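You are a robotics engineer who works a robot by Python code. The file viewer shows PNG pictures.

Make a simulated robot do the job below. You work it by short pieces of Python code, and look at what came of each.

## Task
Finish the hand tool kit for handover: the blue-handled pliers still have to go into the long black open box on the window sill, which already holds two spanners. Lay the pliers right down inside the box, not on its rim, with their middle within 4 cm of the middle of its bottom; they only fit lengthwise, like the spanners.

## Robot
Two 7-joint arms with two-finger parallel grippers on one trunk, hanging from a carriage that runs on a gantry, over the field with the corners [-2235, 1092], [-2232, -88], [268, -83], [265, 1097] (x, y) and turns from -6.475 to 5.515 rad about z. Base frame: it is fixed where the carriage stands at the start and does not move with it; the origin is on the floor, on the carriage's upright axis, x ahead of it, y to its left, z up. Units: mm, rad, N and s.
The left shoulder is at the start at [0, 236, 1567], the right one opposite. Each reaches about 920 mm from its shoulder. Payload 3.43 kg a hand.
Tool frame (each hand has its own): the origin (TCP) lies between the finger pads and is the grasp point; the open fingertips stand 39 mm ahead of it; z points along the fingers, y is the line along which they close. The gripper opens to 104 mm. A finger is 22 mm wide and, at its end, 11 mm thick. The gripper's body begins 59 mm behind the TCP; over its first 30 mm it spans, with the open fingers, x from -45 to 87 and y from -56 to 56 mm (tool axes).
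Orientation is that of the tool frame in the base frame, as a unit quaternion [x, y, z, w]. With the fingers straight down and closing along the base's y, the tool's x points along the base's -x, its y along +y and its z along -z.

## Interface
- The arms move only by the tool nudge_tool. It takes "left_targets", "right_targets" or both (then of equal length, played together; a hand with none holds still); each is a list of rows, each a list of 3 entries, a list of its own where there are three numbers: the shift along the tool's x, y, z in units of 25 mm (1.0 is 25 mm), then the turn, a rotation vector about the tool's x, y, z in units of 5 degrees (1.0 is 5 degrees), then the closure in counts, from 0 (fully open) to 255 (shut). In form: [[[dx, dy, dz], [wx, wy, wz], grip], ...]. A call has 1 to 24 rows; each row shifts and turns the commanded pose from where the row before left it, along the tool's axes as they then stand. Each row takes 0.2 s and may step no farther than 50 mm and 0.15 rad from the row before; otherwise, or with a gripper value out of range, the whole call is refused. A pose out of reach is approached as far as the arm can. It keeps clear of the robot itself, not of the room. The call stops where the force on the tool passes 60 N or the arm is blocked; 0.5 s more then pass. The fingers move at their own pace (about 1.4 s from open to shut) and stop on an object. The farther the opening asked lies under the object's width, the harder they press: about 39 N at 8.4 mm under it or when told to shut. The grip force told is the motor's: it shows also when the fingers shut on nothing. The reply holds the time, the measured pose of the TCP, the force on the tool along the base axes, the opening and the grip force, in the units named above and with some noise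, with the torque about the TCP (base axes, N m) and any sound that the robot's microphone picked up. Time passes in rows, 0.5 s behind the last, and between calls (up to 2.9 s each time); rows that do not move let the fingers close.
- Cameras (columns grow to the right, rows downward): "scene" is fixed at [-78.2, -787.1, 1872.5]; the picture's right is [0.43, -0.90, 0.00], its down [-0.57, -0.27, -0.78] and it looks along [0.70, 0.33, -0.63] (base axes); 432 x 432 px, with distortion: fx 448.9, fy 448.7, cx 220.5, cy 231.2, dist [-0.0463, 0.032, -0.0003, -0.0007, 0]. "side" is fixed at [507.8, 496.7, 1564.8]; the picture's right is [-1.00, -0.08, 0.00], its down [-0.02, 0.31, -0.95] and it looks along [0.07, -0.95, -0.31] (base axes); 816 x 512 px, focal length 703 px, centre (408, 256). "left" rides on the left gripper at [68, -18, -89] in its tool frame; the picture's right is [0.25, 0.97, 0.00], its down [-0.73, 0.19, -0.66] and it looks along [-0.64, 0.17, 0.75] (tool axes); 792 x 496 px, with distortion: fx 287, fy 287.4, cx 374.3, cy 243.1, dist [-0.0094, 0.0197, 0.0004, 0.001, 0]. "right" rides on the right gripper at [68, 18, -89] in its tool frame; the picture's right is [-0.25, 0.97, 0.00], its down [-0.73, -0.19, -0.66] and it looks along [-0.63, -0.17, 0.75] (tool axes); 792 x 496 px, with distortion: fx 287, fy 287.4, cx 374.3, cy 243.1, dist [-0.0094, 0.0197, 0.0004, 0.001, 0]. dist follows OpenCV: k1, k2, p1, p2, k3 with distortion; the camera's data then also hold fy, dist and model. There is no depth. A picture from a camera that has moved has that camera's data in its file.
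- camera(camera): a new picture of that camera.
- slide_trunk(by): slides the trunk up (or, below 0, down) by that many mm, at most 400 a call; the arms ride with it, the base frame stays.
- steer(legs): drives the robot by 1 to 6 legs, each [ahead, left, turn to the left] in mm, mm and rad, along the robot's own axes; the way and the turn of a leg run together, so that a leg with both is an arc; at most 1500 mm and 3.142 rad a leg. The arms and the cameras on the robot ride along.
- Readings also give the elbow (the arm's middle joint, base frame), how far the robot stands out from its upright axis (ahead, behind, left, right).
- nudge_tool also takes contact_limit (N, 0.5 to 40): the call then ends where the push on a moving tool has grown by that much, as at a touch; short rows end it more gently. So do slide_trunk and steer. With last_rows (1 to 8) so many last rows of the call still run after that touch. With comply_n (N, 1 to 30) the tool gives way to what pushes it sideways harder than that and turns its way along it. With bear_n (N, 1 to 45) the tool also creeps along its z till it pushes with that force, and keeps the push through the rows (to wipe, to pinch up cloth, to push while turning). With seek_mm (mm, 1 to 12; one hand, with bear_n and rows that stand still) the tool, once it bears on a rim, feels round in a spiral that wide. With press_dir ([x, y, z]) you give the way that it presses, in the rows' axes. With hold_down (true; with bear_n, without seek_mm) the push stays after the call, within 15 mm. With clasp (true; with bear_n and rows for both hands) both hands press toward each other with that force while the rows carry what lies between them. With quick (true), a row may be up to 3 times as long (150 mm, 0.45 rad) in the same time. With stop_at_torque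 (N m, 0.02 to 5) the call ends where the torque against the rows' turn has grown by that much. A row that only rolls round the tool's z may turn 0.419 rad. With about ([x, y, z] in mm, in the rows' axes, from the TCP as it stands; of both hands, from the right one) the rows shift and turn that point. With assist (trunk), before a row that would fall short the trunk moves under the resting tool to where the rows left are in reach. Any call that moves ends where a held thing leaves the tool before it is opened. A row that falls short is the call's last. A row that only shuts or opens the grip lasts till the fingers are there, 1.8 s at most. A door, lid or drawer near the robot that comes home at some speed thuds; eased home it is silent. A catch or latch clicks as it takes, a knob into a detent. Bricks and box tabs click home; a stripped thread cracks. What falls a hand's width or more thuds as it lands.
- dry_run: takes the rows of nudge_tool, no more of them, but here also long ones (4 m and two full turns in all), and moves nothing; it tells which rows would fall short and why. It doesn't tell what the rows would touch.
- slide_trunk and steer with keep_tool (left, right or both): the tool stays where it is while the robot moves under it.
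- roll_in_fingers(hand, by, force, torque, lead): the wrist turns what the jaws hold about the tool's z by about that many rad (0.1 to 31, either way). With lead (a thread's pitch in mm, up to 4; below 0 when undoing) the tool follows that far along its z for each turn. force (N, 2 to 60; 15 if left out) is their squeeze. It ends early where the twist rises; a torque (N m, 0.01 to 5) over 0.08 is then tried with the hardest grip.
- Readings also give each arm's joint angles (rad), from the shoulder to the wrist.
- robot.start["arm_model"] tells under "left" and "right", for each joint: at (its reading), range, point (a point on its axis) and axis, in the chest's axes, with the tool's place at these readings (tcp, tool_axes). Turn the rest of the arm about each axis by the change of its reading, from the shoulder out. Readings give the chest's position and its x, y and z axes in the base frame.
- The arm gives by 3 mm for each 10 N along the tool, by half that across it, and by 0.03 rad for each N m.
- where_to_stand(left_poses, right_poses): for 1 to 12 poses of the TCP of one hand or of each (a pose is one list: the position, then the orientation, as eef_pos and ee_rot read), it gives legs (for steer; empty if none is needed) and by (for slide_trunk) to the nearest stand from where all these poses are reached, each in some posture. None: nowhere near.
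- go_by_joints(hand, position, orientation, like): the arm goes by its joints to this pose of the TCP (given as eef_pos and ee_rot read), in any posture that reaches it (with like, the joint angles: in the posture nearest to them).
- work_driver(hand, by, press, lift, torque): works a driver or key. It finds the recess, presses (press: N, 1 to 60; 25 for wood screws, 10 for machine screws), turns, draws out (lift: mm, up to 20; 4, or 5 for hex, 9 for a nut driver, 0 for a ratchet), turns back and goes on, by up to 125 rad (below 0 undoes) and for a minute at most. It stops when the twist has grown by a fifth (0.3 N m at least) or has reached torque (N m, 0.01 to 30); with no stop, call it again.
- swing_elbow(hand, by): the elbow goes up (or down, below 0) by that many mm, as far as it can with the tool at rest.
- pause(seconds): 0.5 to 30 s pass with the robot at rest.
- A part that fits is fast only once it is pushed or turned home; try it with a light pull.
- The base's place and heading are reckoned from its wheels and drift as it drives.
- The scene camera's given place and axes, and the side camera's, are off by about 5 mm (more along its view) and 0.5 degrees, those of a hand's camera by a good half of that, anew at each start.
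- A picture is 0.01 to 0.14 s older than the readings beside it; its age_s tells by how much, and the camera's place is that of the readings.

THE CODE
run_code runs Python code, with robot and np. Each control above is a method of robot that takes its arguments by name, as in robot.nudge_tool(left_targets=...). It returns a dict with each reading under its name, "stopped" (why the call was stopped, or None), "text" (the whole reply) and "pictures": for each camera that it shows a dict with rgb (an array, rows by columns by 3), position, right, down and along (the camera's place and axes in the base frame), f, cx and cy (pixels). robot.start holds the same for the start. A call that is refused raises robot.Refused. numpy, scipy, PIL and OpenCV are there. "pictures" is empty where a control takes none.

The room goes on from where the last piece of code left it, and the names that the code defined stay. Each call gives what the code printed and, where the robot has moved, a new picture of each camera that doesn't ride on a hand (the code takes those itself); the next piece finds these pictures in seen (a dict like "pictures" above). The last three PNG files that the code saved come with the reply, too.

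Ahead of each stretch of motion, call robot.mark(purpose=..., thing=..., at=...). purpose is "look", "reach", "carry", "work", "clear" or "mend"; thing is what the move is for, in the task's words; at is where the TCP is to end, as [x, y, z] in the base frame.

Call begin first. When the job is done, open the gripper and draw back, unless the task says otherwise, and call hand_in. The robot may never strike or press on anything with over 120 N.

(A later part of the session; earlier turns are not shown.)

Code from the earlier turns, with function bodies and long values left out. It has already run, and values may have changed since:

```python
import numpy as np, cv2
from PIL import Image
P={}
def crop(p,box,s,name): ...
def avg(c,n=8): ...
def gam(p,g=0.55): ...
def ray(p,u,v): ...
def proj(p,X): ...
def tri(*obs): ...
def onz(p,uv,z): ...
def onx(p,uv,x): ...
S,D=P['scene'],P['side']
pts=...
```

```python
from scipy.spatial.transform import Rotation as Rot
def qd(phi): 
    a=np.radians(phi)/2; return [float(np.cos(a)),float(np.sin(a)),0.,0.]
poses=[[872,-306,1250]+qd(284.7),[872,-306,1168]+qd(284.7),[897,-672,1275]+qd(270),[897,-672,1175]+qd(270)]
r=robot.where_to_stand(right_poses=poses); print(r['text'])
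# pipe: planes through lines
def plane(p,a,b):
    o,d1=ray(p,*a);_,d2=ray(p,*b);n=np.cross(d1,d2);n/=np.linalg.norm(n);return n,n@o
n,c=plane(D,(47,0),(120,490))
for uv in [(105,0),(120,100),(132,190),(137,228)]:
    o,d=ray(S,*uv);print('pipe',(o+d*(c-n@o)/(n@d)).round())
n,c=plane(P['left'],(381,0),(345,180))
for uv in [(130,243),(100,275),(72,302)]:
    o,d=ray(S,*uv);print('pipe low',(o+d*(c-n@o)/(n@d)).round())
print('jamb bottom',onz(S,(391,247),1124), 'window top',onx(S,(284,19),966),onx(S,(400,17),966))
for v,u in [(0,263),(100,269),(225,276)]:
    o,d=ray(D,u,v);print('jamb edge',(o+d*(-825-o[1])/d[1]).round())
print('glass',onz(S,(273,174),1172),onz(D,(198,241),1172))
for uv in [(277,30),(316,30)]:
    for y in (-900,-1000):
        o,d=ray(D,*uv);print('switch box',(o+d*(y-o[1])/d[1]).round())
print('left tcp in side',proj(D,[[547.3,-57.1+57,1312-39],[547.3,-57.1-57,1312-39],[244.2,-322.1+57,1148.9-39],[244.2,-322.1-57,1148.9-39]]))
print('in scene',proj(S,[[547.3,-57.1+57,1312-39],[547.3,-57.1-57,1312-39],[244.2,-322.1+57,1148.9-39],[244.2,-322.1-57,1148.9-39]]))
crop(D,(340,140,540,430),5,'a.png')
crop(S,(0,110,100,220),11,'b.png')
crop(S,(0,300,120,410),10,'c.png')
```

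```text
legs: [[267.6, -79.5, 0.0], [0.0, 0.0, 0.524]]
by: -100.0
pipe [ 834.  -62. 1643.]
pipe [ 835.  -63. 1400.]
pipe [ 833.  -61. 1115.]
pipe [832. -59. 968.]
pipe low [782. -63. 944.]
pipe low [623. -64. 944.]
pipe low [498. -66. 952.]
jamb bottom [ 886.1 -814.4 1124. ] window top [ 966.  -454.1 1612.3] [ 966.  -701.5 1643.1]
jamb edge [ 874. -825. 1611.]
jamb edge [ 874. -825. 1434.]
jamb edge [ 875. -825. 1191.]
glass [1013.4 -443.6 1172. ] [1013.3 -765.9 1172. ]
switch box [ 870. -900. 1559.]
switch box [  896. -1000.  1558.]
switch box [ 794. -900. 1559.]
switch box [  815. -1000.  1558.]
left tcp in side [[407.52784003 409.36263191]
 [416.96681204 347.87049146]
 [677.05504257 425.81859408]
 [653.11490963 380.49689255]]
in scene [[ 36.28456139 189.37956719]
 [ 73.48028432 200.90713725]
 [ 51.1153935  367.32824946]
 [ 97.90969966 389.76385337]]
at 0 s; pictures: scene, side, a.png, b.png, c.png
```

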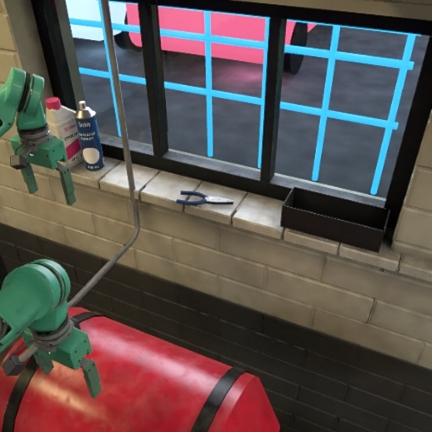

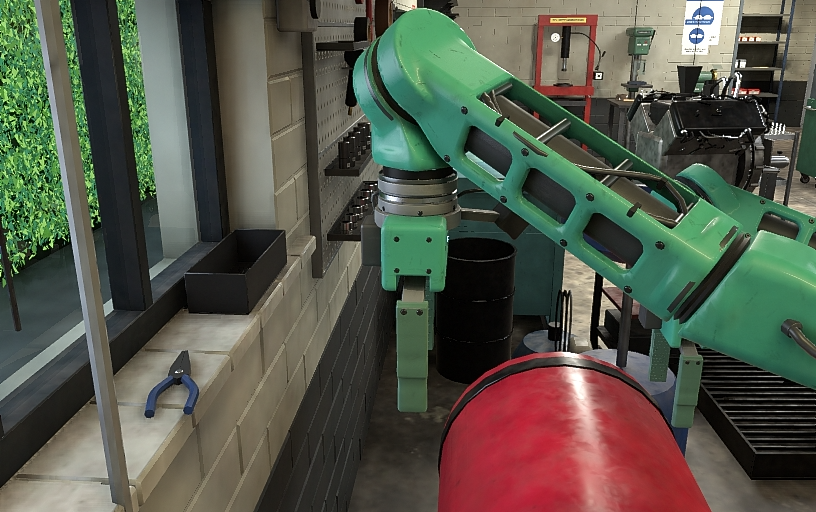

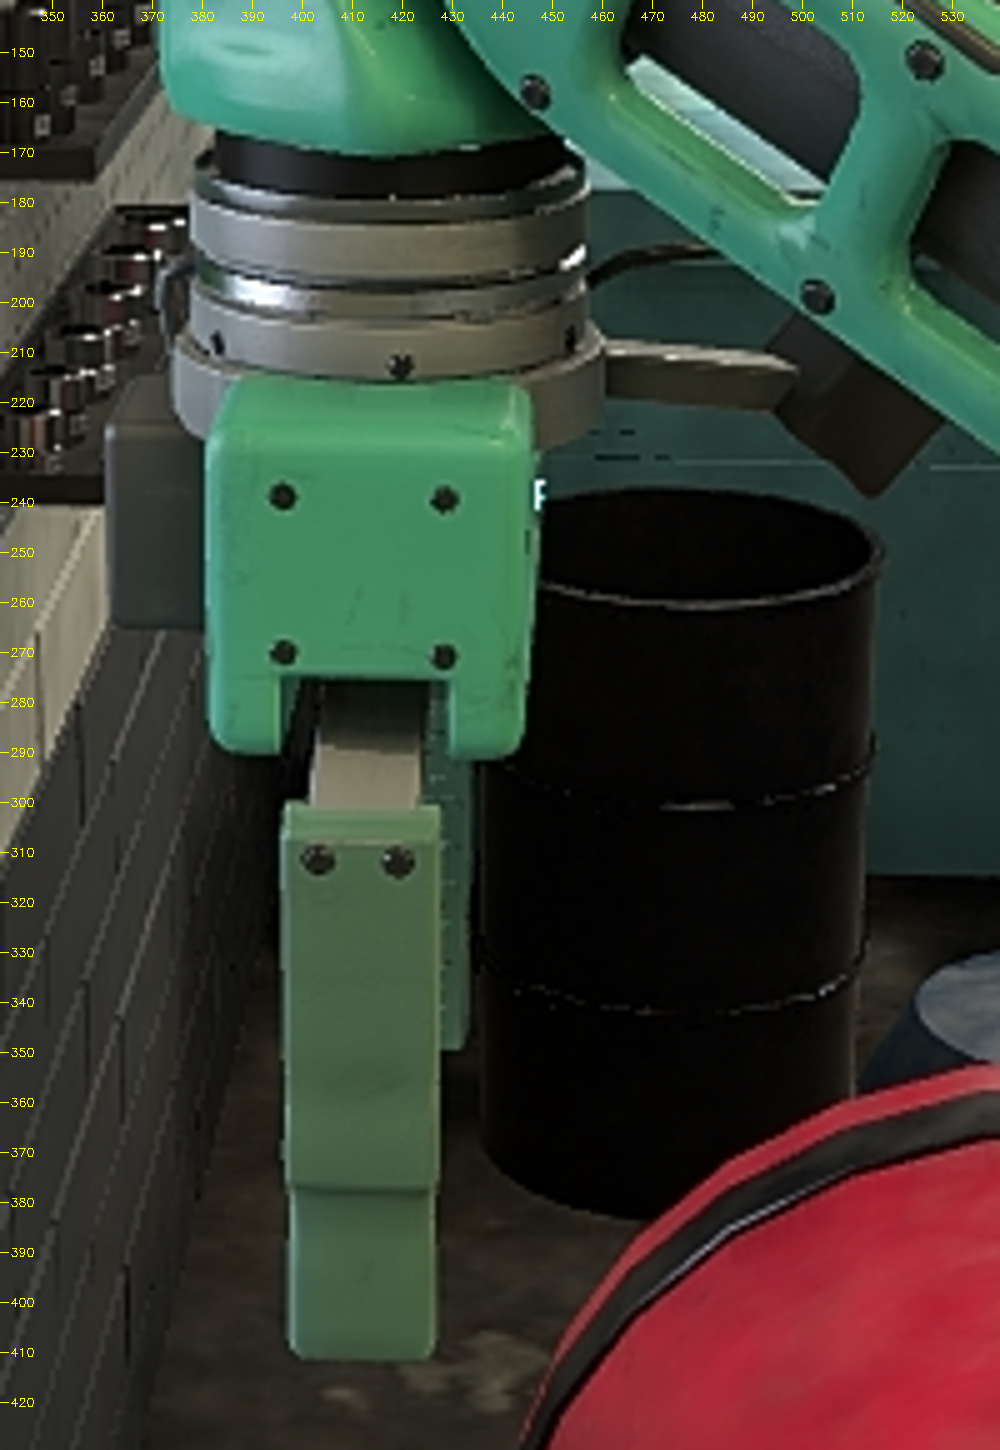

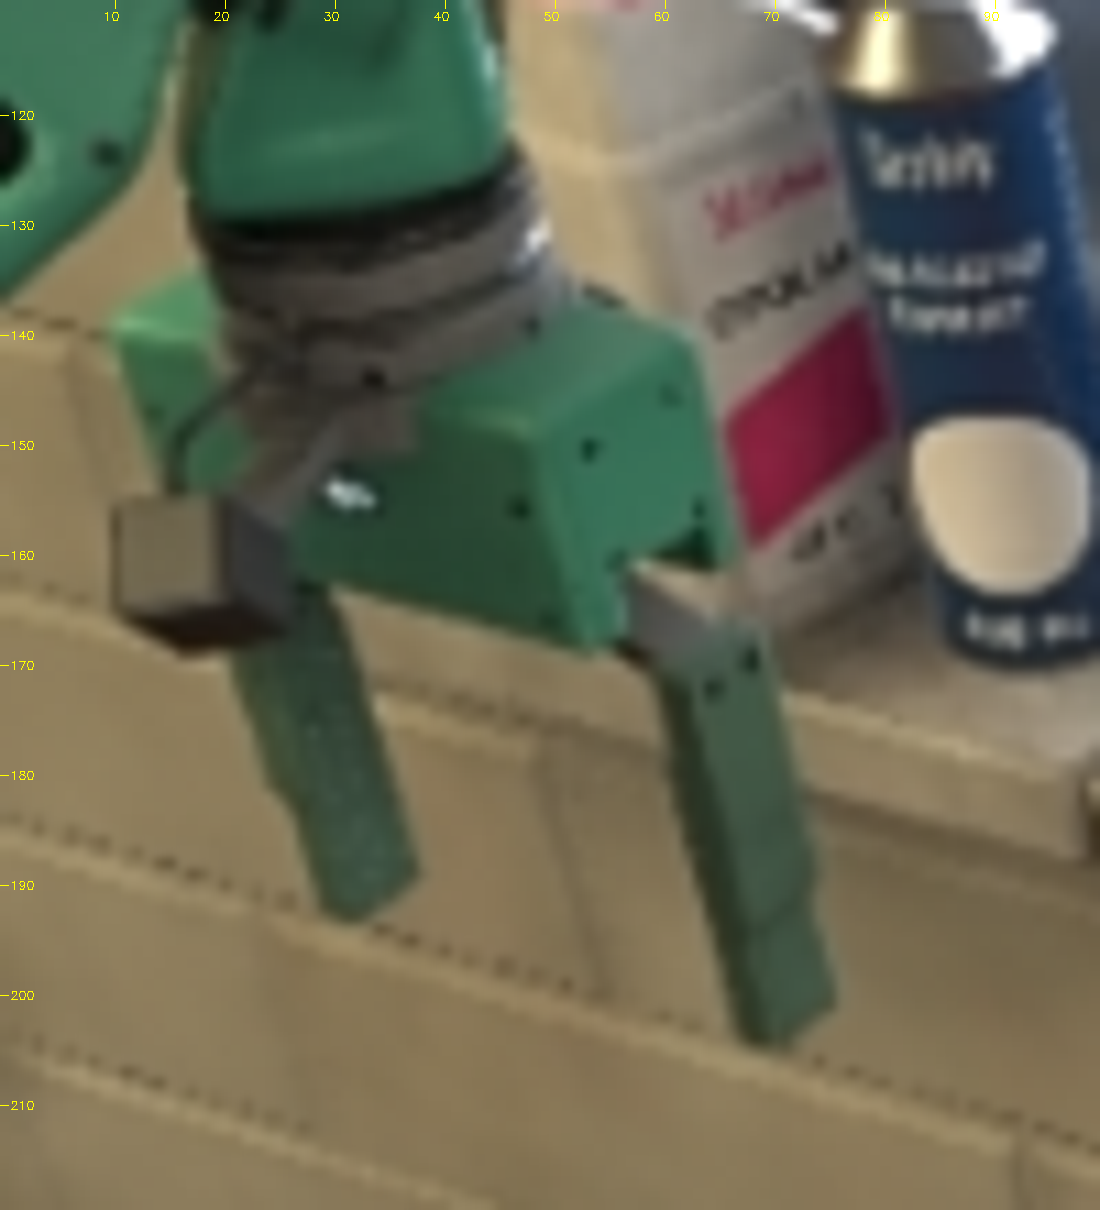

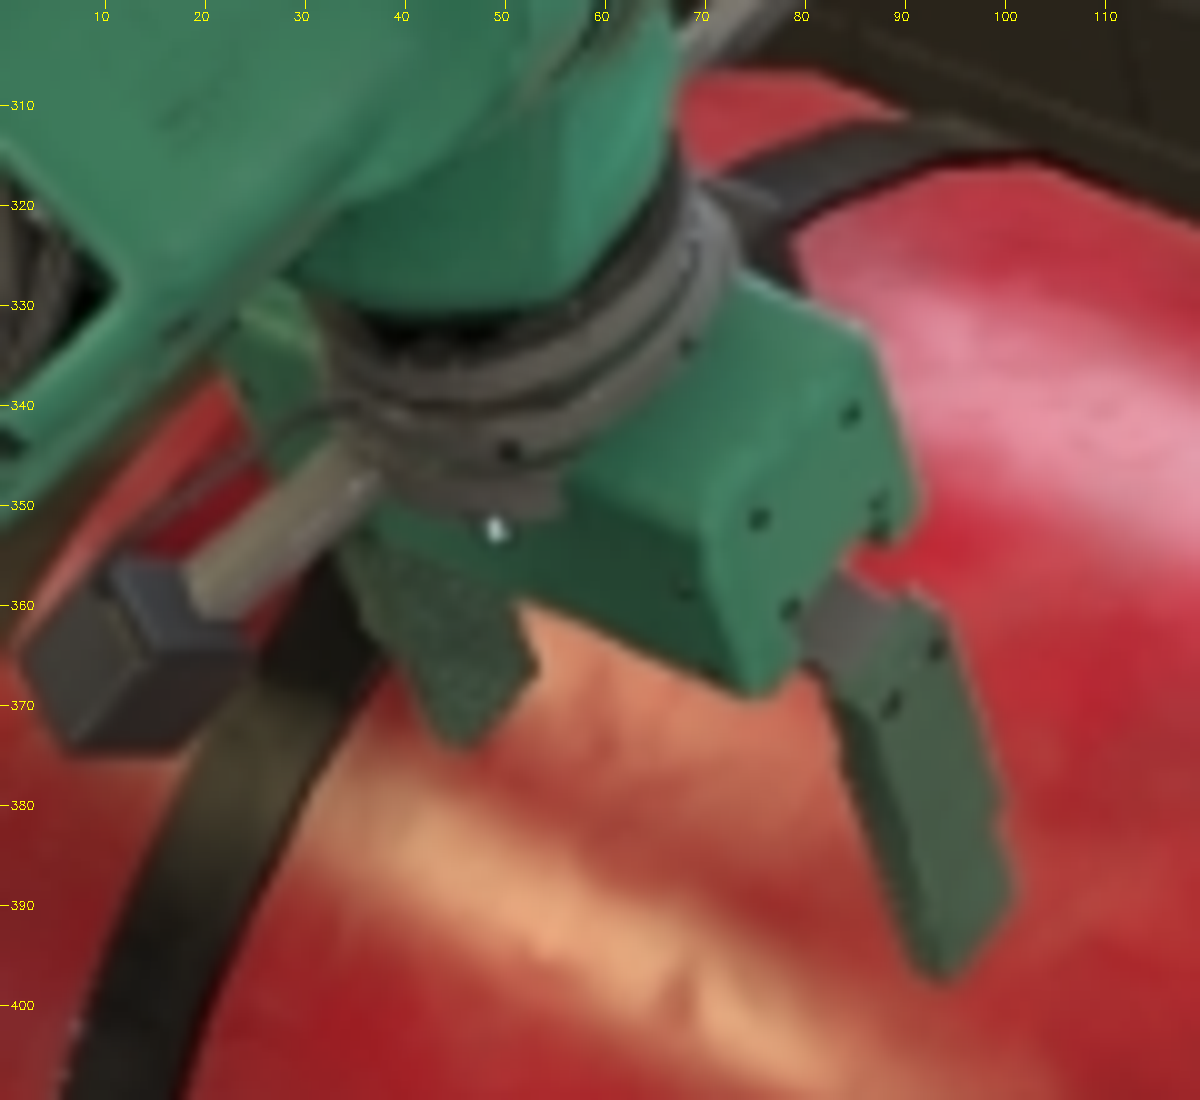

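```python
th=0.68; d=np.array([258,-73.])
V=lambda t:np.array([[np.sin(t)/t,-(1-np.cos(t))/t],[(1-np.cos(t))/t,np.sin(t)/t]])
v=np.linalg.solve(V(th),d);print(v)
R2=lambda t:np.array([[np.cos(t),-np.sin(t)],[np.sin(t),np.cos(t)]])
for s in (.25,.5,.75,1):
    c=V(th*s)@v*s;print(c.round(),(c+R2(th*s)@[547,-57]).round(),(c+R2(th*s)@[244,-322]).round())
robot.mark(purpose='reach',thing='blue-handled pliers',at=[872,-306,1168])
r=robot.steer(legs=[[float(v[0]),float(v[1]),th]]);print(r['text'])
```

```text
[ 223.16093002 -157.88514687]
[ 59. -35.] [608.   2.] [ 354. -311.]
[123. -59.] [657.  70.] [ 460. -281.]
[190. -72.] [695. 146.] [ 560. -233.]
[258. -73.] [719. 227.] [ 650. -170.]
clock: 2.5
left_eef_pos: [716.8, 229.5, 1312.7]
left_ee_rot: [-0.34, 0.94, 0.0, 0.0]
left_ft_force: [0.6, -0.1, 0.6]
left_ft_torque: [0.01, -0.02, 0.05]
left_width: 104.1
left_gripper_force: 0.1
left_joint angles: [-0.492, 1.031, -0.349, 1.377, 1.847, 2.861, 2.339]
left_elbow: [374.6, 160.5, 1382.0]
right_eef_pos: [653.1, -165.7, 1150.2]
right_ee_rot: [-0.338, 0.941, 0.001, 0.001]
right_ft_force: [1.2, -0.5, 0.4]
right_ft_torque: [0.0, 0.01, 0.02]
right_width: 103.9
right_gripper_force: 0.1
right_joint angles: [0.335, -0.747, 0.511, 2.124, 2.22, 2.417, 1.885]
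right_elbow: [306.9, -295.0, 1285.8]
trunk travel left (down, up): [-580.0, 60.0]
robot x, y, heading: [259.2, -69.8, 0.689]
stands out: [610.0, 190.0, 332.0, 387.0]
chest position: [259.9, -75.2, 1568.0]
chest axes: [[0.7699, 0.6381, 0.0001], [-0.6381, 0.7699, 0.0], [-0.0001, -0.0001, 1.0]]
at 2 s; pictures: scene, side
```

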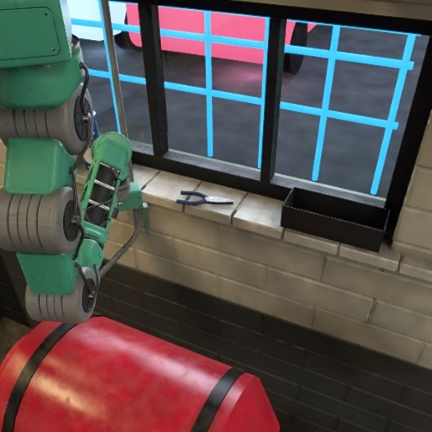

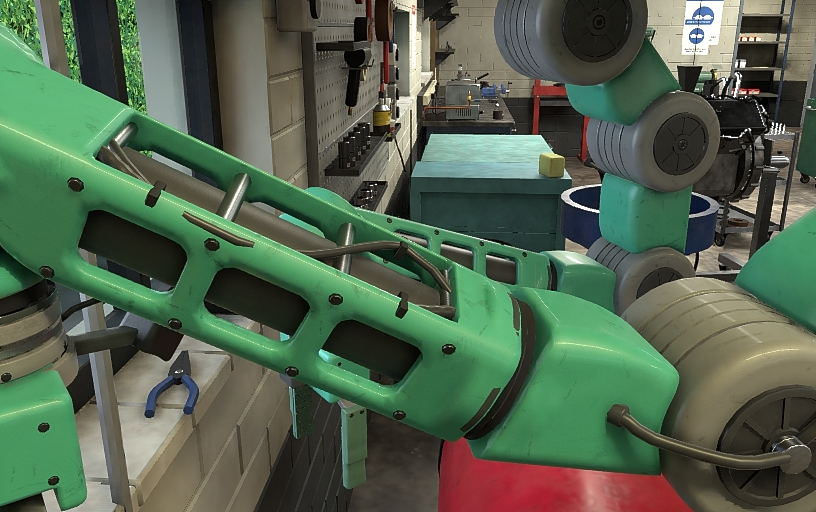

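```python
last=r
def pose(r): return np.array(r['right_eef_pos'],float),Rot.from_quat(r['right_ee_rot'])
def rows_from(p0,R0,ps,Rs,gs):
    rows=[]
    for p,R,g in zip(ps,Rs,gs):
        dp=R0.inv().apply(np.array(p,float)-p0)/25; w=np.degrees((R0.inv()*R).as_rotvec())/5
        rows.append([dp.tolist(),w.tolist(),int(round(g))]); p0,R0=np.array(p,float),R
    return rows
from math import comb
def bez(ctrl,s):
    n=len(ctrl)-1;return sum(comb(n,i)*s**i*(1-s)**(n-i)*np.array(c,float) for i,c in enumerate(ctrl))
def path(r,ctrl,R1,g,n):
    p0,R0=pose(r); ctrl=[p0]+list(ctrl)
    ss=np.linspace(0,1,400);pp=np.array([bez(ctrl,s) for s in ss]);L=np.r_[0,np.cumsum(np.linalg.norm(np.diff(pp,axis=0),axis=1))]
    t=np.arange(1,n+1)/n; e=0.5-0.5*np.cos(np.pi*t); e=0.75*e+0.25*t
    ps=[bez(ctrl,np.interp(x*L[-1],L,ss)) for x in e]
    w=(R0.inv()*R1).as_rotvec();Rs=[R0*Rot.from_rotvec(w*x) for x in e]
    return rows_from(p0,R0,ps,Rs,[g]*n),np.array(ps)
Rg=Rot.from_quat(qd(284.7));Rb=Rot.from_quat(qd(270))
rows,ps=path(last,[[740,-240,1265],[872,-306,1235]],Rg,110,12);print(ps.round())
print(robot.dry_run(right_targets=rows)['text'])
more=rows_from(ps[-1],Rg,[[872,-306,1175],[872,-306,1290],[897,-672,1290],[897,-672,1180]],[Rg,Rg,Rb,Rb],[110]*4)
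print(robot.dry_run(right_targets=rows+more)['text'])
```

```text
[[ 658. -170. 1157.]
 [ 668. -178. 1168.]
 [ 682. -189. 1183.]
 [ 700. -203. 1199.]
 [ 723. -219. 1215.]
 [ 749. -236. 1228.]
 [ 777. -254. 1237.]
 [ 804. -270. 1241.]
 [ 829. -283. 1241.]
 [ 849. -294. 1239.]
 [ 864. -302. 1237.]
 [ 872. -306. 1235.]]
every row is in reach
every row is in reach
at 2 s; pictures: scene, side
```

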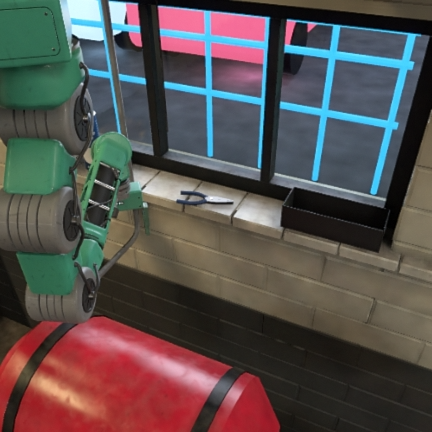

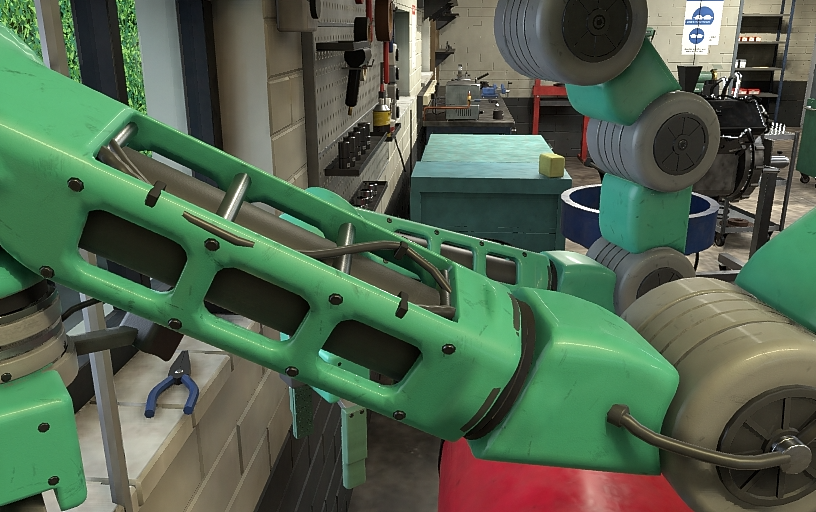

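```python
robot.mark(purpose='reach',thing='blue-handled pliers',at=[872,-306,1235])
last=robot.nudge_tool(right_targets=rows);print(last['text'])
H1=avg('right');D1=avg('side');S1=avg('scene')
Image.fromarray(H1['rgb']).resize((1584,992),Image.LANCZOS).save('a.png')
crop(D1,(100,300,260,440),7,'b.png')
crop(S1,(150,110,270,230),9,'c.png')
```

```text
clock: 5.4
left_eef_pos: [717.0, 229.7, 1312.6]
left_ee_rot: [-0.34, 0.94, 0.0, 0.0]
left_ft_force: [-0.8, -0.7, 0.4]
left_ft_torque: [0.01, -0.03, 0.0]
left_width: 104.1
left_gripper_force: 0.0
left_joint angles: [-0.492, 1.002, -0.293, 1.351, 1.85, 2.857, 2.342]
left_elbow: [374.6, 160.5, 1382.0]
right_eef_pos: [872.3, -306.1, 1236.8]
right_ee_rot: [0.791, -0.612, -0.001, 0.003]
right_ft_force: [0.9, 0.3, -0.3]
right_ft_torque: [0.04, -0.01, -0.01]
right_width: 59.3
right_gripper_force: 0.0
right_joint angles: [0.801, -0.332, 1.265, 1.007, 2.129, 2.534, 0.195]
right_elbow: [509.8, -266.8, 1348.1]
right joints allow a turn about the tool's z of: [2.967, -3.316]
trunk travel left (down, up): [-580.0, 60.0]
robot x, y, heading: [259.7, -69.8, 0.689]
stands out: [610.0, 125.0, 332.0, 649.0]
chest position: [260.6, -73.5, 1568.3]
chest axes: [[0.7696, 0.6385, 0.0], [-0.6385, 0.7696, 0.0], [0.0001, 0.0, 1.0]]
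at 5 s; pictures: scene, side, a.png, b.png, c.png
```

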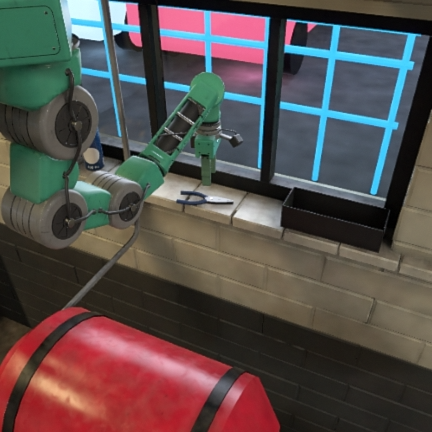

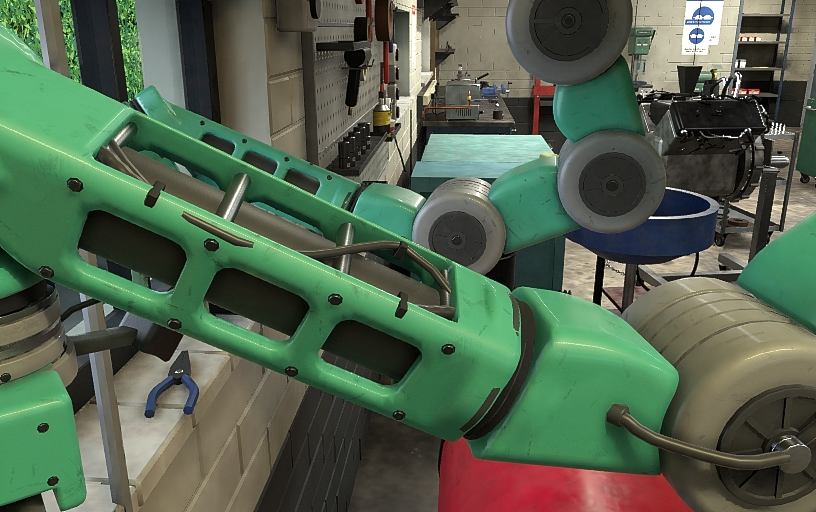

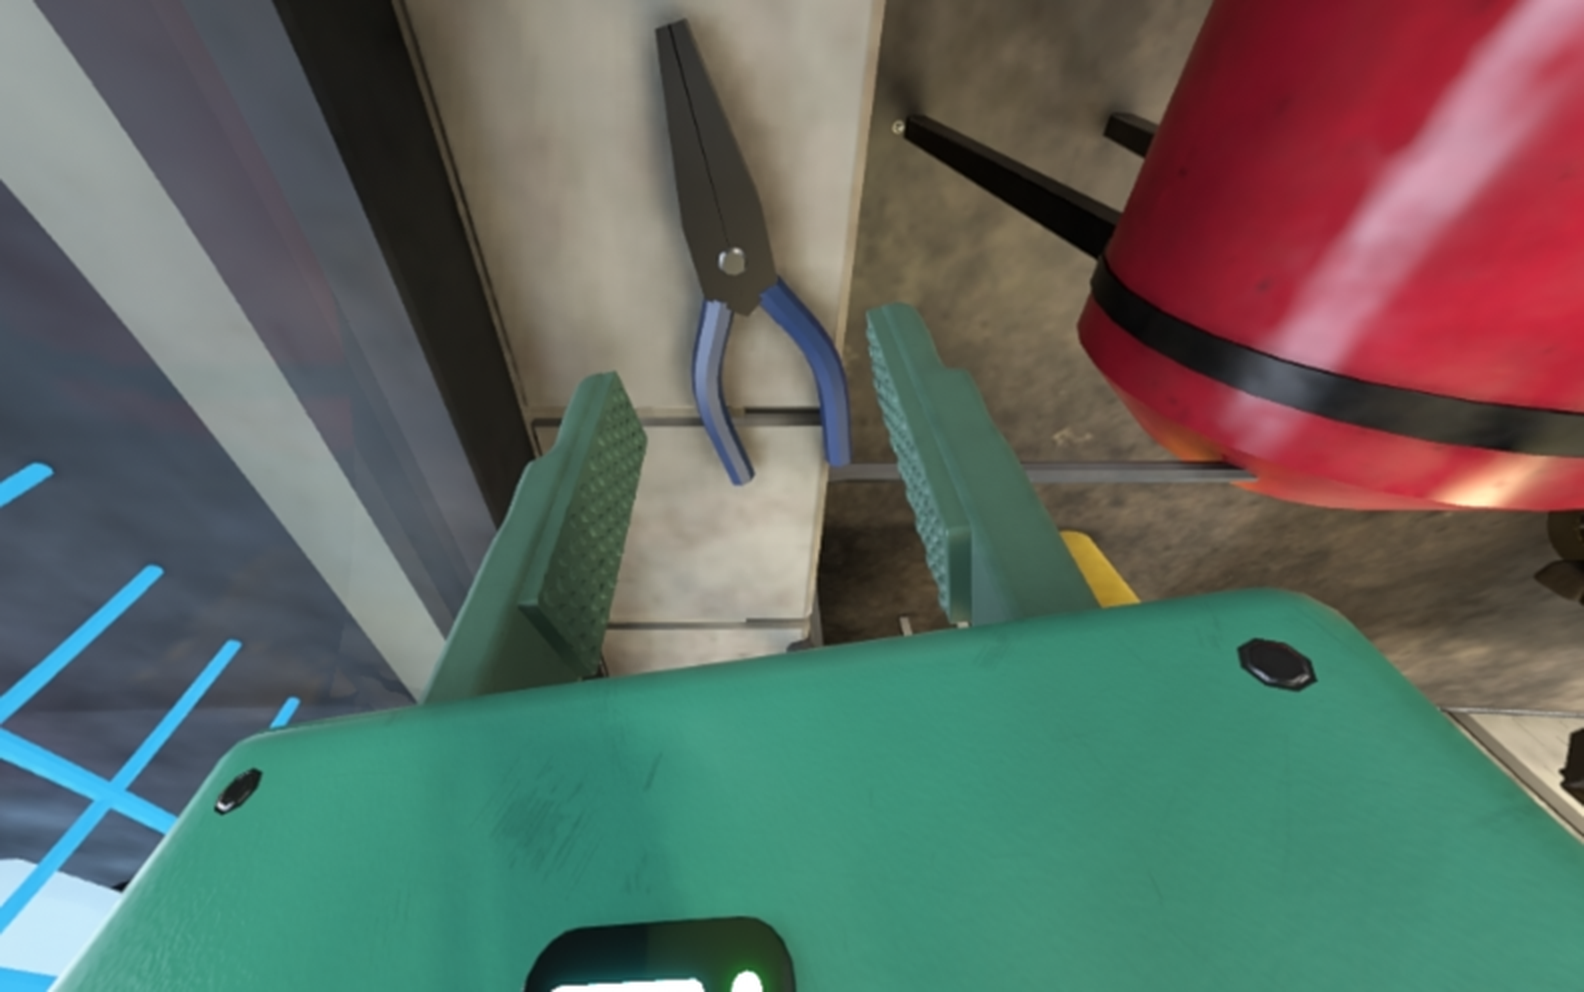

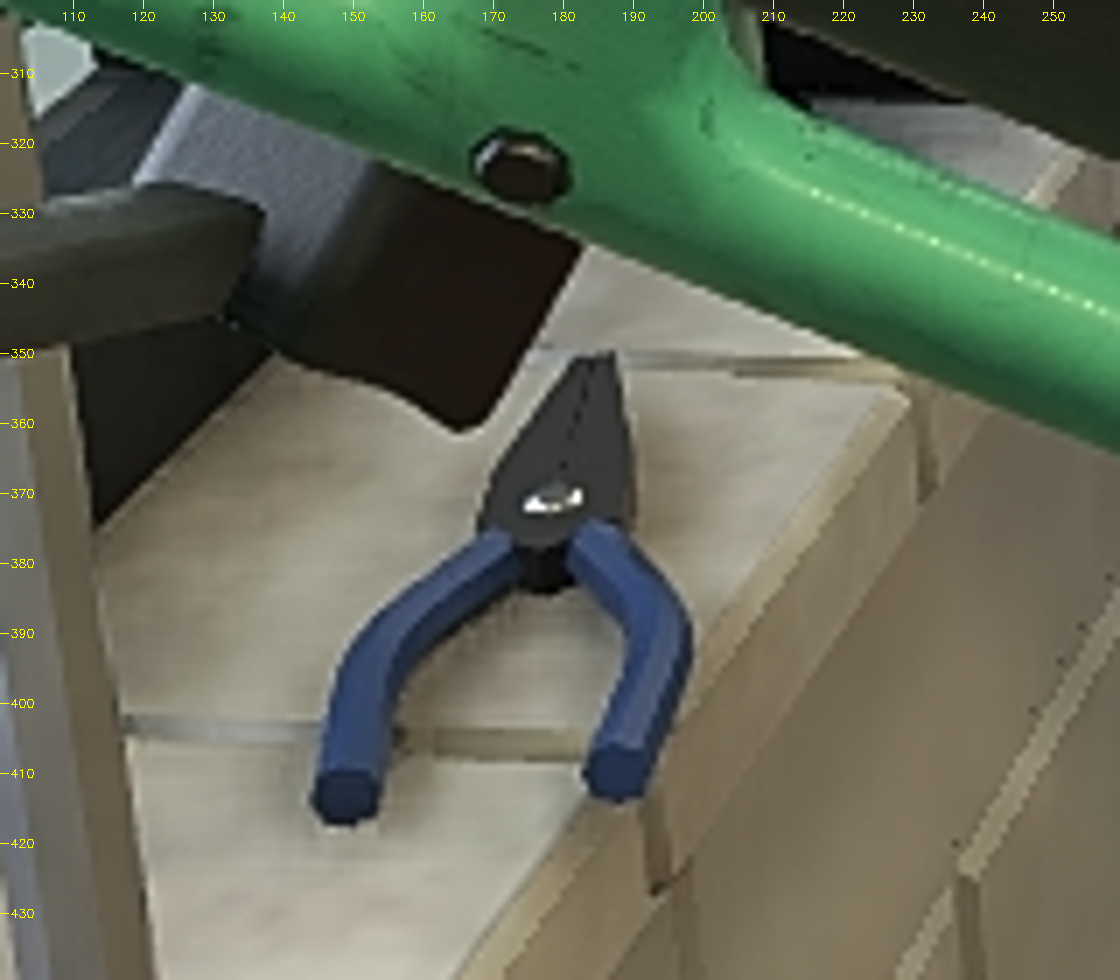

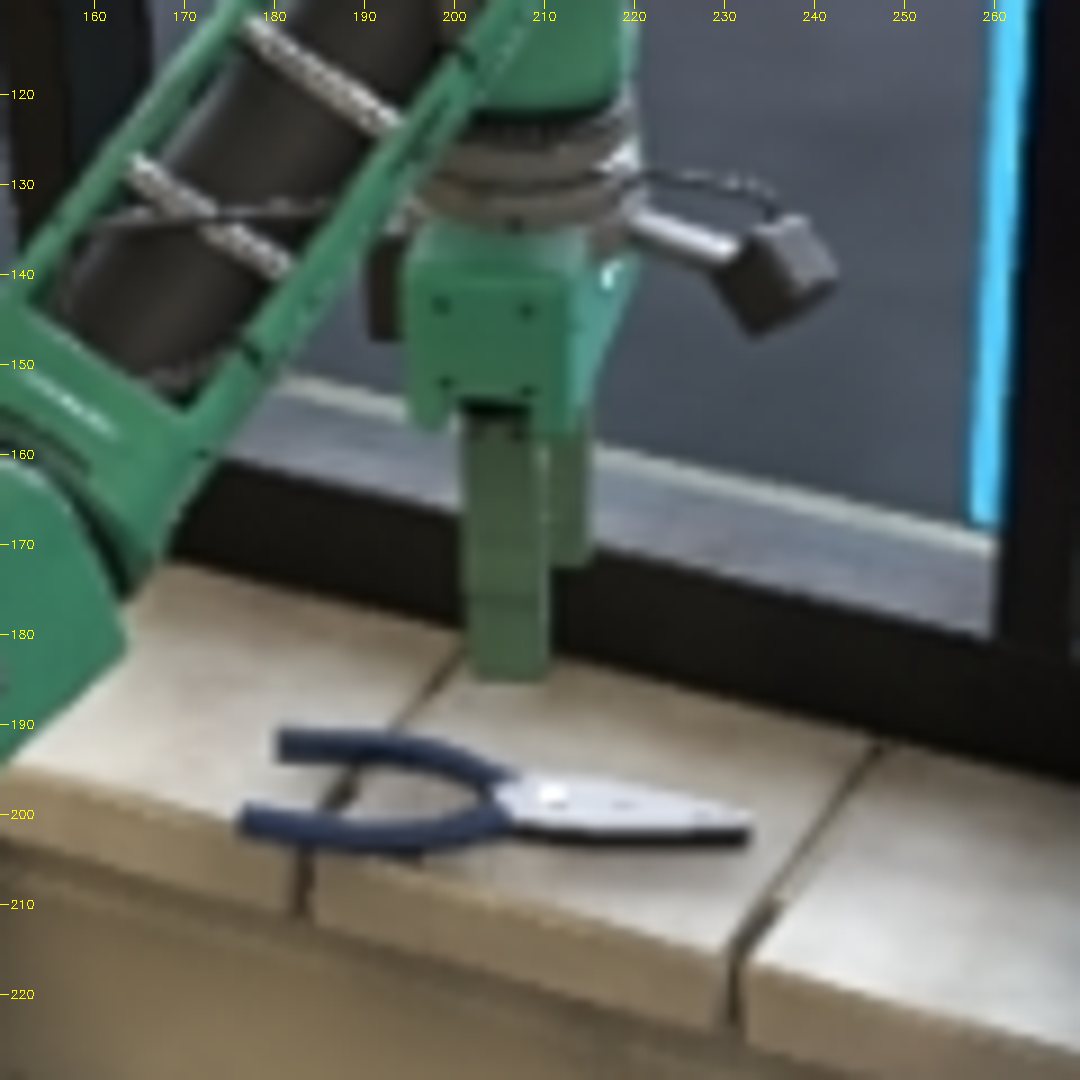

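```python
h=lambda u,v:((u+.5)/2-.5,(v+.5)/2-.5)
hp={'tip':h(670,24),'rivet':h(732,261),'hfar':h(743,481),'hnear':h(839,463)}
p0,R0=pose(last)
for k in hp:
    print(k,'S+H',tri((S,pts[k][0]),(H1,hp[k])),'D+H',tri((D,pts[k][1]),(H1,hp[k])),'all',tri((S,pts[k][0]),(D,pts[k][1]),(H1,hp[k])))
for k,uv in list(hp.items())+[('wl',h(683,225)),('wr',h(760,198)),('bl',h(705,298)),('br',h(777,277))]:
    z=1135 if k[0]!='h' else 1131
    X=onz(H1,uv,z);print(k,X,R0.inv().apply(X-p0).round(1))
def tool_on(p,r,uv,ax,val):
    p0,R0=pose(r);o,d=ray(p,*uv);o=R0.inv().apply(o-p0);d=R0.inv().apply(d);return (o+d*(val-o[ax])/d[ax]).round(1)
print('open',[tool_on(P['right'],robot.start,h(*uv),1,y) for uv,y in [((541,376),-52),((577,437),-52),((961,272),52),((961,347),52)]])
print('59',[tool_on(H1,last,h(*uv),1,y) for uv,y in [((614,372),-29.65),((648,436),-29.65),((866,311),29.65),((877,385),29.65)]])
print('outer',[tool_on(H1,last,h(*uv),0,11) for uv in [(585,378),(548,455),(528,464),(422,700),(912,307),(945,366),(970,372),(1100,605)]])
print('scene pred',proj(S,[p0+R0.apply(x) for x in [[-11,39,39],[11,39,39],[11,-29.6,39]]]))
crop(H1,(270,130,500,260),6,'a.png')
```

```text
tip S+H (array([ 892. , -369.1, 1131.3]), [0.7, 0.7]) D+H (array([ 890.9, -370.2, 1134.7]), [1.1, 1.1]) all (array([ 890.5, -369.9, 1133.9]), [1.4, 1.2, 1.5])
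rivet S+H (array([ 876.9, -307.1, 1131.7]), [1.2, 1.2]) D+H (array([ 875.7, -310.1, 1135.1]), [1.4, 1.4]) all (array([ 874.9, -308.8, 1134.7]), [1.9, 1.5, 2.2])
hfar S+H (array([ 874.2, -205.6, 1123.5]), [0.5, 0.5]) D+H (array([ 872.8, -211. , 1129.7]), [1.4, 1.4]) all (array([ 871.7, -209.6, 1128.3]), [2.7, 1.9, 2.5])
hnear S+H (array([ 831.1, -216.6, 1124.4]), [0.4, 0.4]) D+H (array([ 830.4, -221.1, 1129.6]), [1.9, 1.9]) all (array([ 829.3, -219.8, 1128.4]), [2.3, 2.2, 2.6])
tip [ 891.9 -369.8 1135. ] [ 66.4  -3.6 101.9]
rivet [ 877.  -309.5 1135. ] [  4.3  -4.3 101.8]
hfar [ 874.1 -211.3 1131. ] [-91.5 -26.2 105.5]
hnear [ 832.4 -221.4 1131. ] [-92.2  16.7 105.7]
wl [ 892.3 -320.8 1135. ] [ 19.  -16.3 101.7]
wr [ 868.1 -328.6 1135. ] [ 20.5   9.1 101.9]
bl [ 886.5 -297.  1135. ] [ -5.5 -16.6 101.7]
br [ 862.1 -304.2 1135. ] [ -4.6   8.8 101.8]
open [array([  8.4, -52. ,  41.5]), array([-12.4, -52. ,  42.2]), array([12.5, 52. , 32.5]), array([-6.3, 52. , 33.8])]
59 [array([ 10.5, -29.7,  30.7]), array([-10.6, -29.6,  33.3]), array([10.2, 29.6, 31.7]), array([-7.2, 29.6, 28.6])]
outer [array([ 11. , -36.7,  30.2]), array([ 11. , -37.9,   1.1]), array([ 11. , -41.7,  -0.5]), array([ 11. , -41.2, -50.2]), array([11. , 38.7, 26.9]), array([11. , 39.2,  2. ]), array([11. , 42.5, -1.6]), array([ 11. ,  42.3, -50.5])]
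scene pred [[202.97478032 186.25069957]
 [210.87638514 187.06261231]
 [215.76225392 174.07627726]]
at 5 s; pictures: a.png
```

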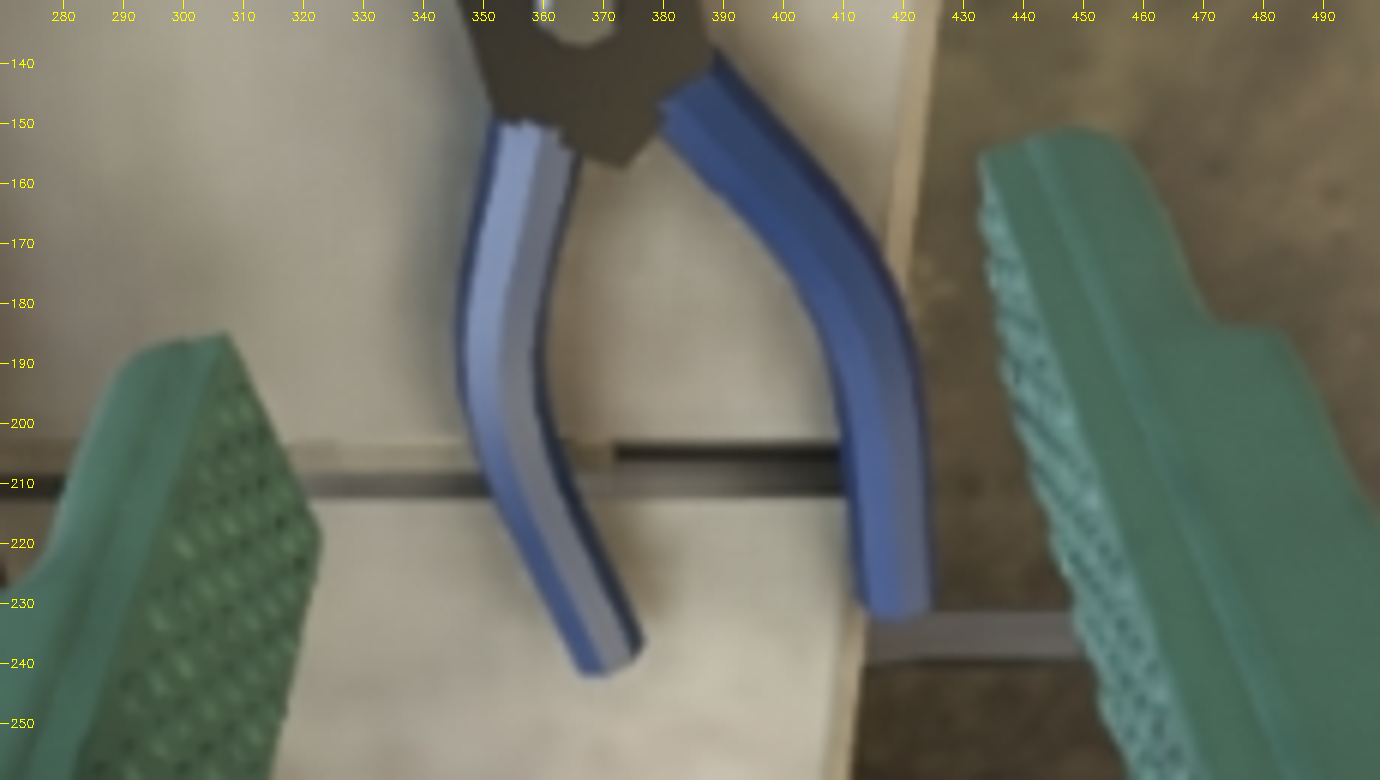

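```python
print(R0.inv().apply(H1['position']-p0))
print('open',[tool_on(P['right'],robot.start,h(*uv),0,x) for uv,x in [((541,376),11),((577,437),-11),((961,272),11),((961,347),-11),((432,586),11),((499,650),-11),((1097,460),11),((1080,558),-11)]])
print('59',[tool_on(H1,last,h(*uv),0,x) for uv,x in [((614,372),11),((648,436),-11),((866,311),11),((877,385),-11),((537,601),11),((597,672),-11),((948,530),11),((950,620),-11)]])
crop(gam(P['right'],0.7),(130,170,330,370),6,'a.png')
crop(gam(H1,0.7),(180,170,380,370),6,'b.png')
```

```text
[ 68.86067074  18.54957145 -88.54717061]
open [array([ 11. , -48.9,  35.8]), array([-11. , -50.8,  40. ]), array([11. , 52.9, 35.8]), array([-11. ,  54. ,  41.6]), array([ 11. , -48.2, -30.9]), array([-11. , -50. , -28.5]), array([ 11. ,  52.3, -30.5]), array([-11. ,  53.2, -28.9])]
59 [array([ 11. , -29.3,  29.7]), array([-11. , -29.9,  33.9]), array([11. , 29.5, 30.1]), array([-11. ,  30.2,  34.5]), array([ 11. , -28.7, -36.4]), array([-11. , -29.5, -35.1]), array([ 11. ,  30. , -36.3]), array([-11. ,  30. , -34.9])]
at 5 s; pictures: a.png, b.png
```

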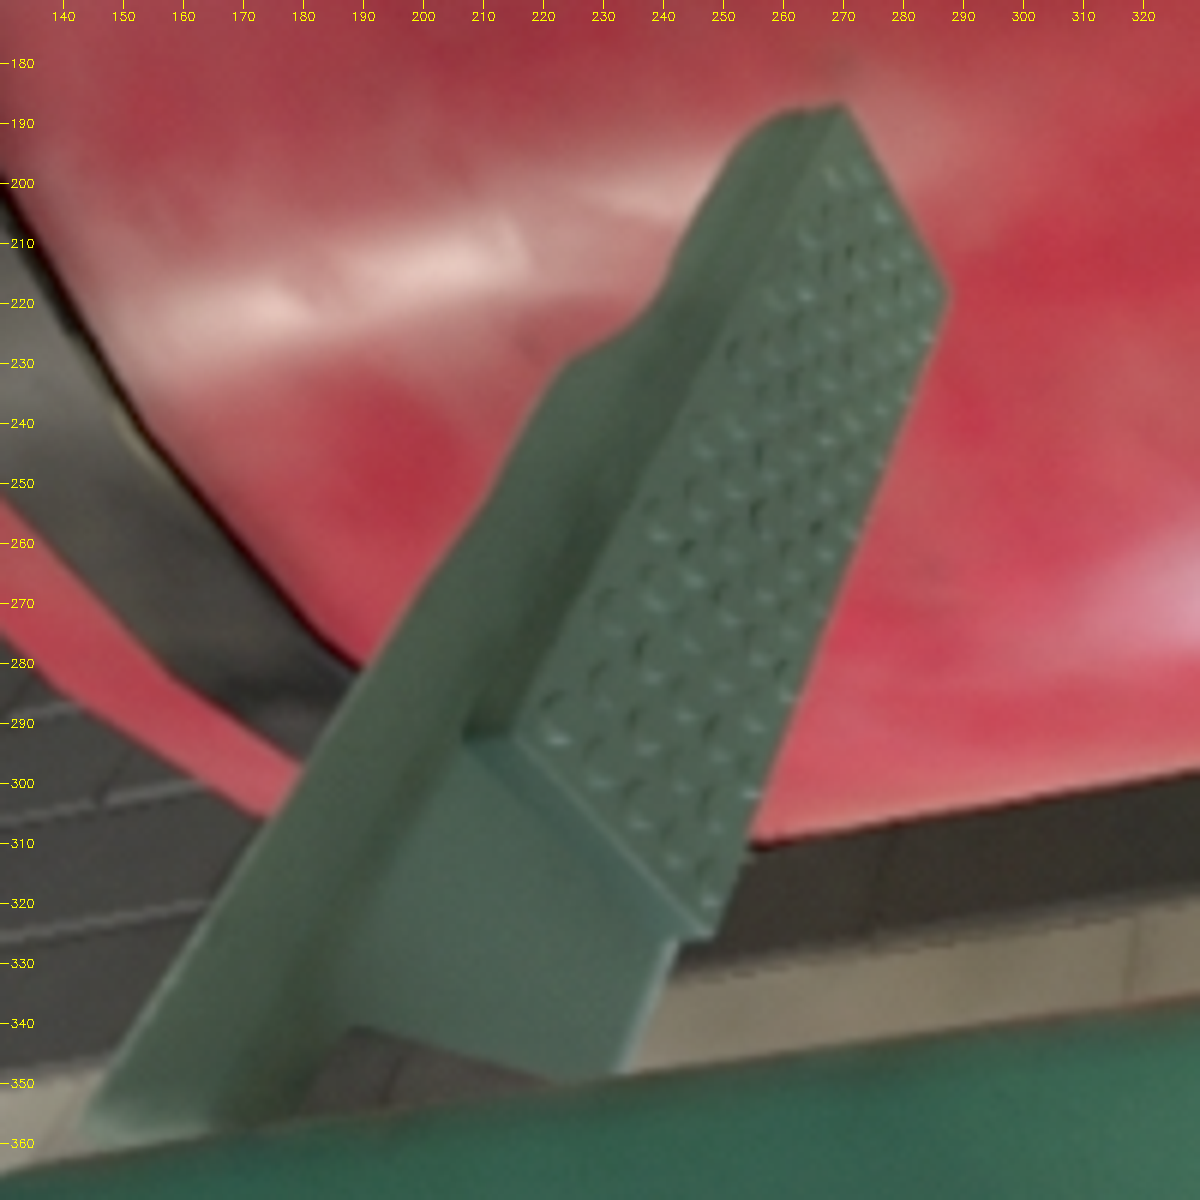

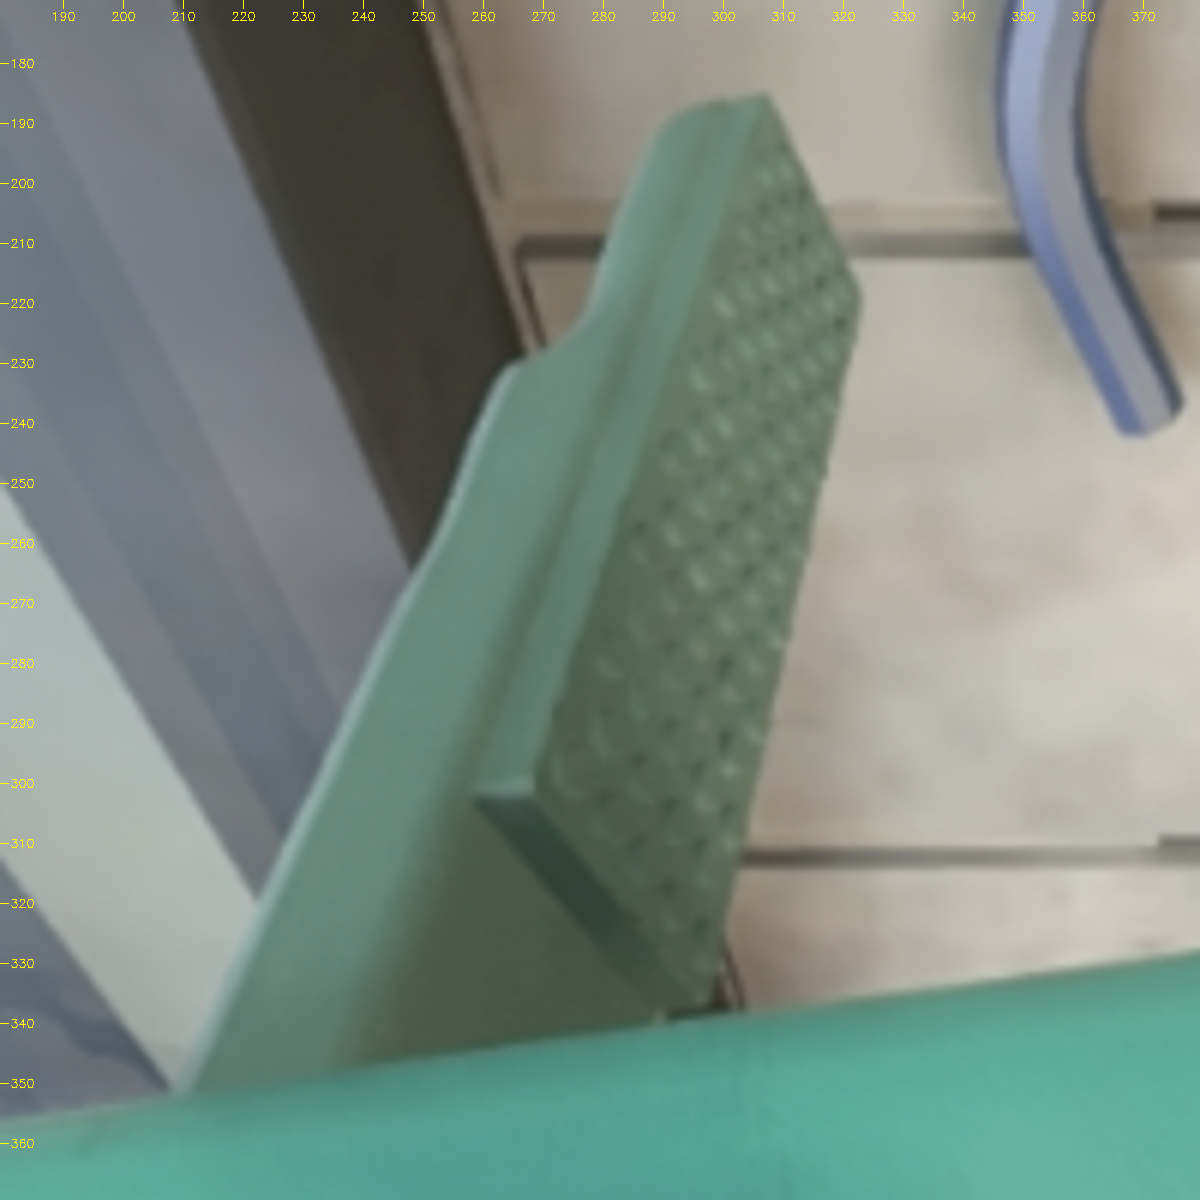

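```python
Rg=Rot.from_quat(qd(284.3))
robot.mark(purpose='reach',thing='blue-handled pliers',at=[877,-310,1159])
rows,ps=path(last,[[877,-310,1215],[877,-310,1171]],Rg,150,5);print(ps.round())
last=robot.nudge_tool(right_targets=rows);print(last['text'])
H2=avg('right');D2=avg('side');S2=avg('scene')
crop(gam(H2,0.8),(250,0,520,350),4,'a.png')
crop(D2,(130,330,230,430),10,'b.png')
crop(S2,(165,160,255,230),12,'c.png')
```

```text
[[ 874. -307. 1229.]
 [ 876. -309. 1213.]
 [ 877. -310. 1195.]
 [ 877. -310. 1179.]
 [ 877. -310. 1171.]]
clock: 6.7
left_eef_pos: [717.0, 229.7, 1312.6]
left_ee_rot: [-0.34, 0.94, 0.0, 0.0]
left_ft_force: [-0.7, 0.1, -0.2]
left_ft_torque: [-0.01, -0.02, -0.02]
left_width: 104.1
left_gripper_force: 0.0
left_joint angles: [-0.492, 1.002, -0.293, 1.351, 1.85, 2.857, 2.342]
left_elbow: [374.6, 160.5, 1382.0]
right_eef_pos: [877.3, -309.8, 1169.8]
right_ee_rot: [0.792, -0.611, -0.001, -0.002]
right_ft_force: [-1.3, 0.0, 0.3]
right_ft_torque: [0.0, 0.03, 0.02]
right_width: 43.3
right_gripper_force: 0.0
right_joint angles: [0.808, -0.276, 1.051, 1.056, 2.297, 2.313, 0.353]
right_elbow: [507.9, -267.6, 1326.6]
right joints allow a turn about the tool's z of: [2.793, -3.491]
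trunk travel left (down, up): [-580.0, 60.0]
robot x, y, heading: [259.7, -69.8, 0.689]
stands out: [610.0, 119.0, 332.0, 655.0]
chest position: [260.6, -73.5, 1568.3]
chest axes: [[0.7696, 0.6385, 0.0], [-0.6385, 0.7696, 0.0], [0.0001, 0.0, 1.0]]
at 7 s; pictures: scene, side, a.png, b.png, c.png
```

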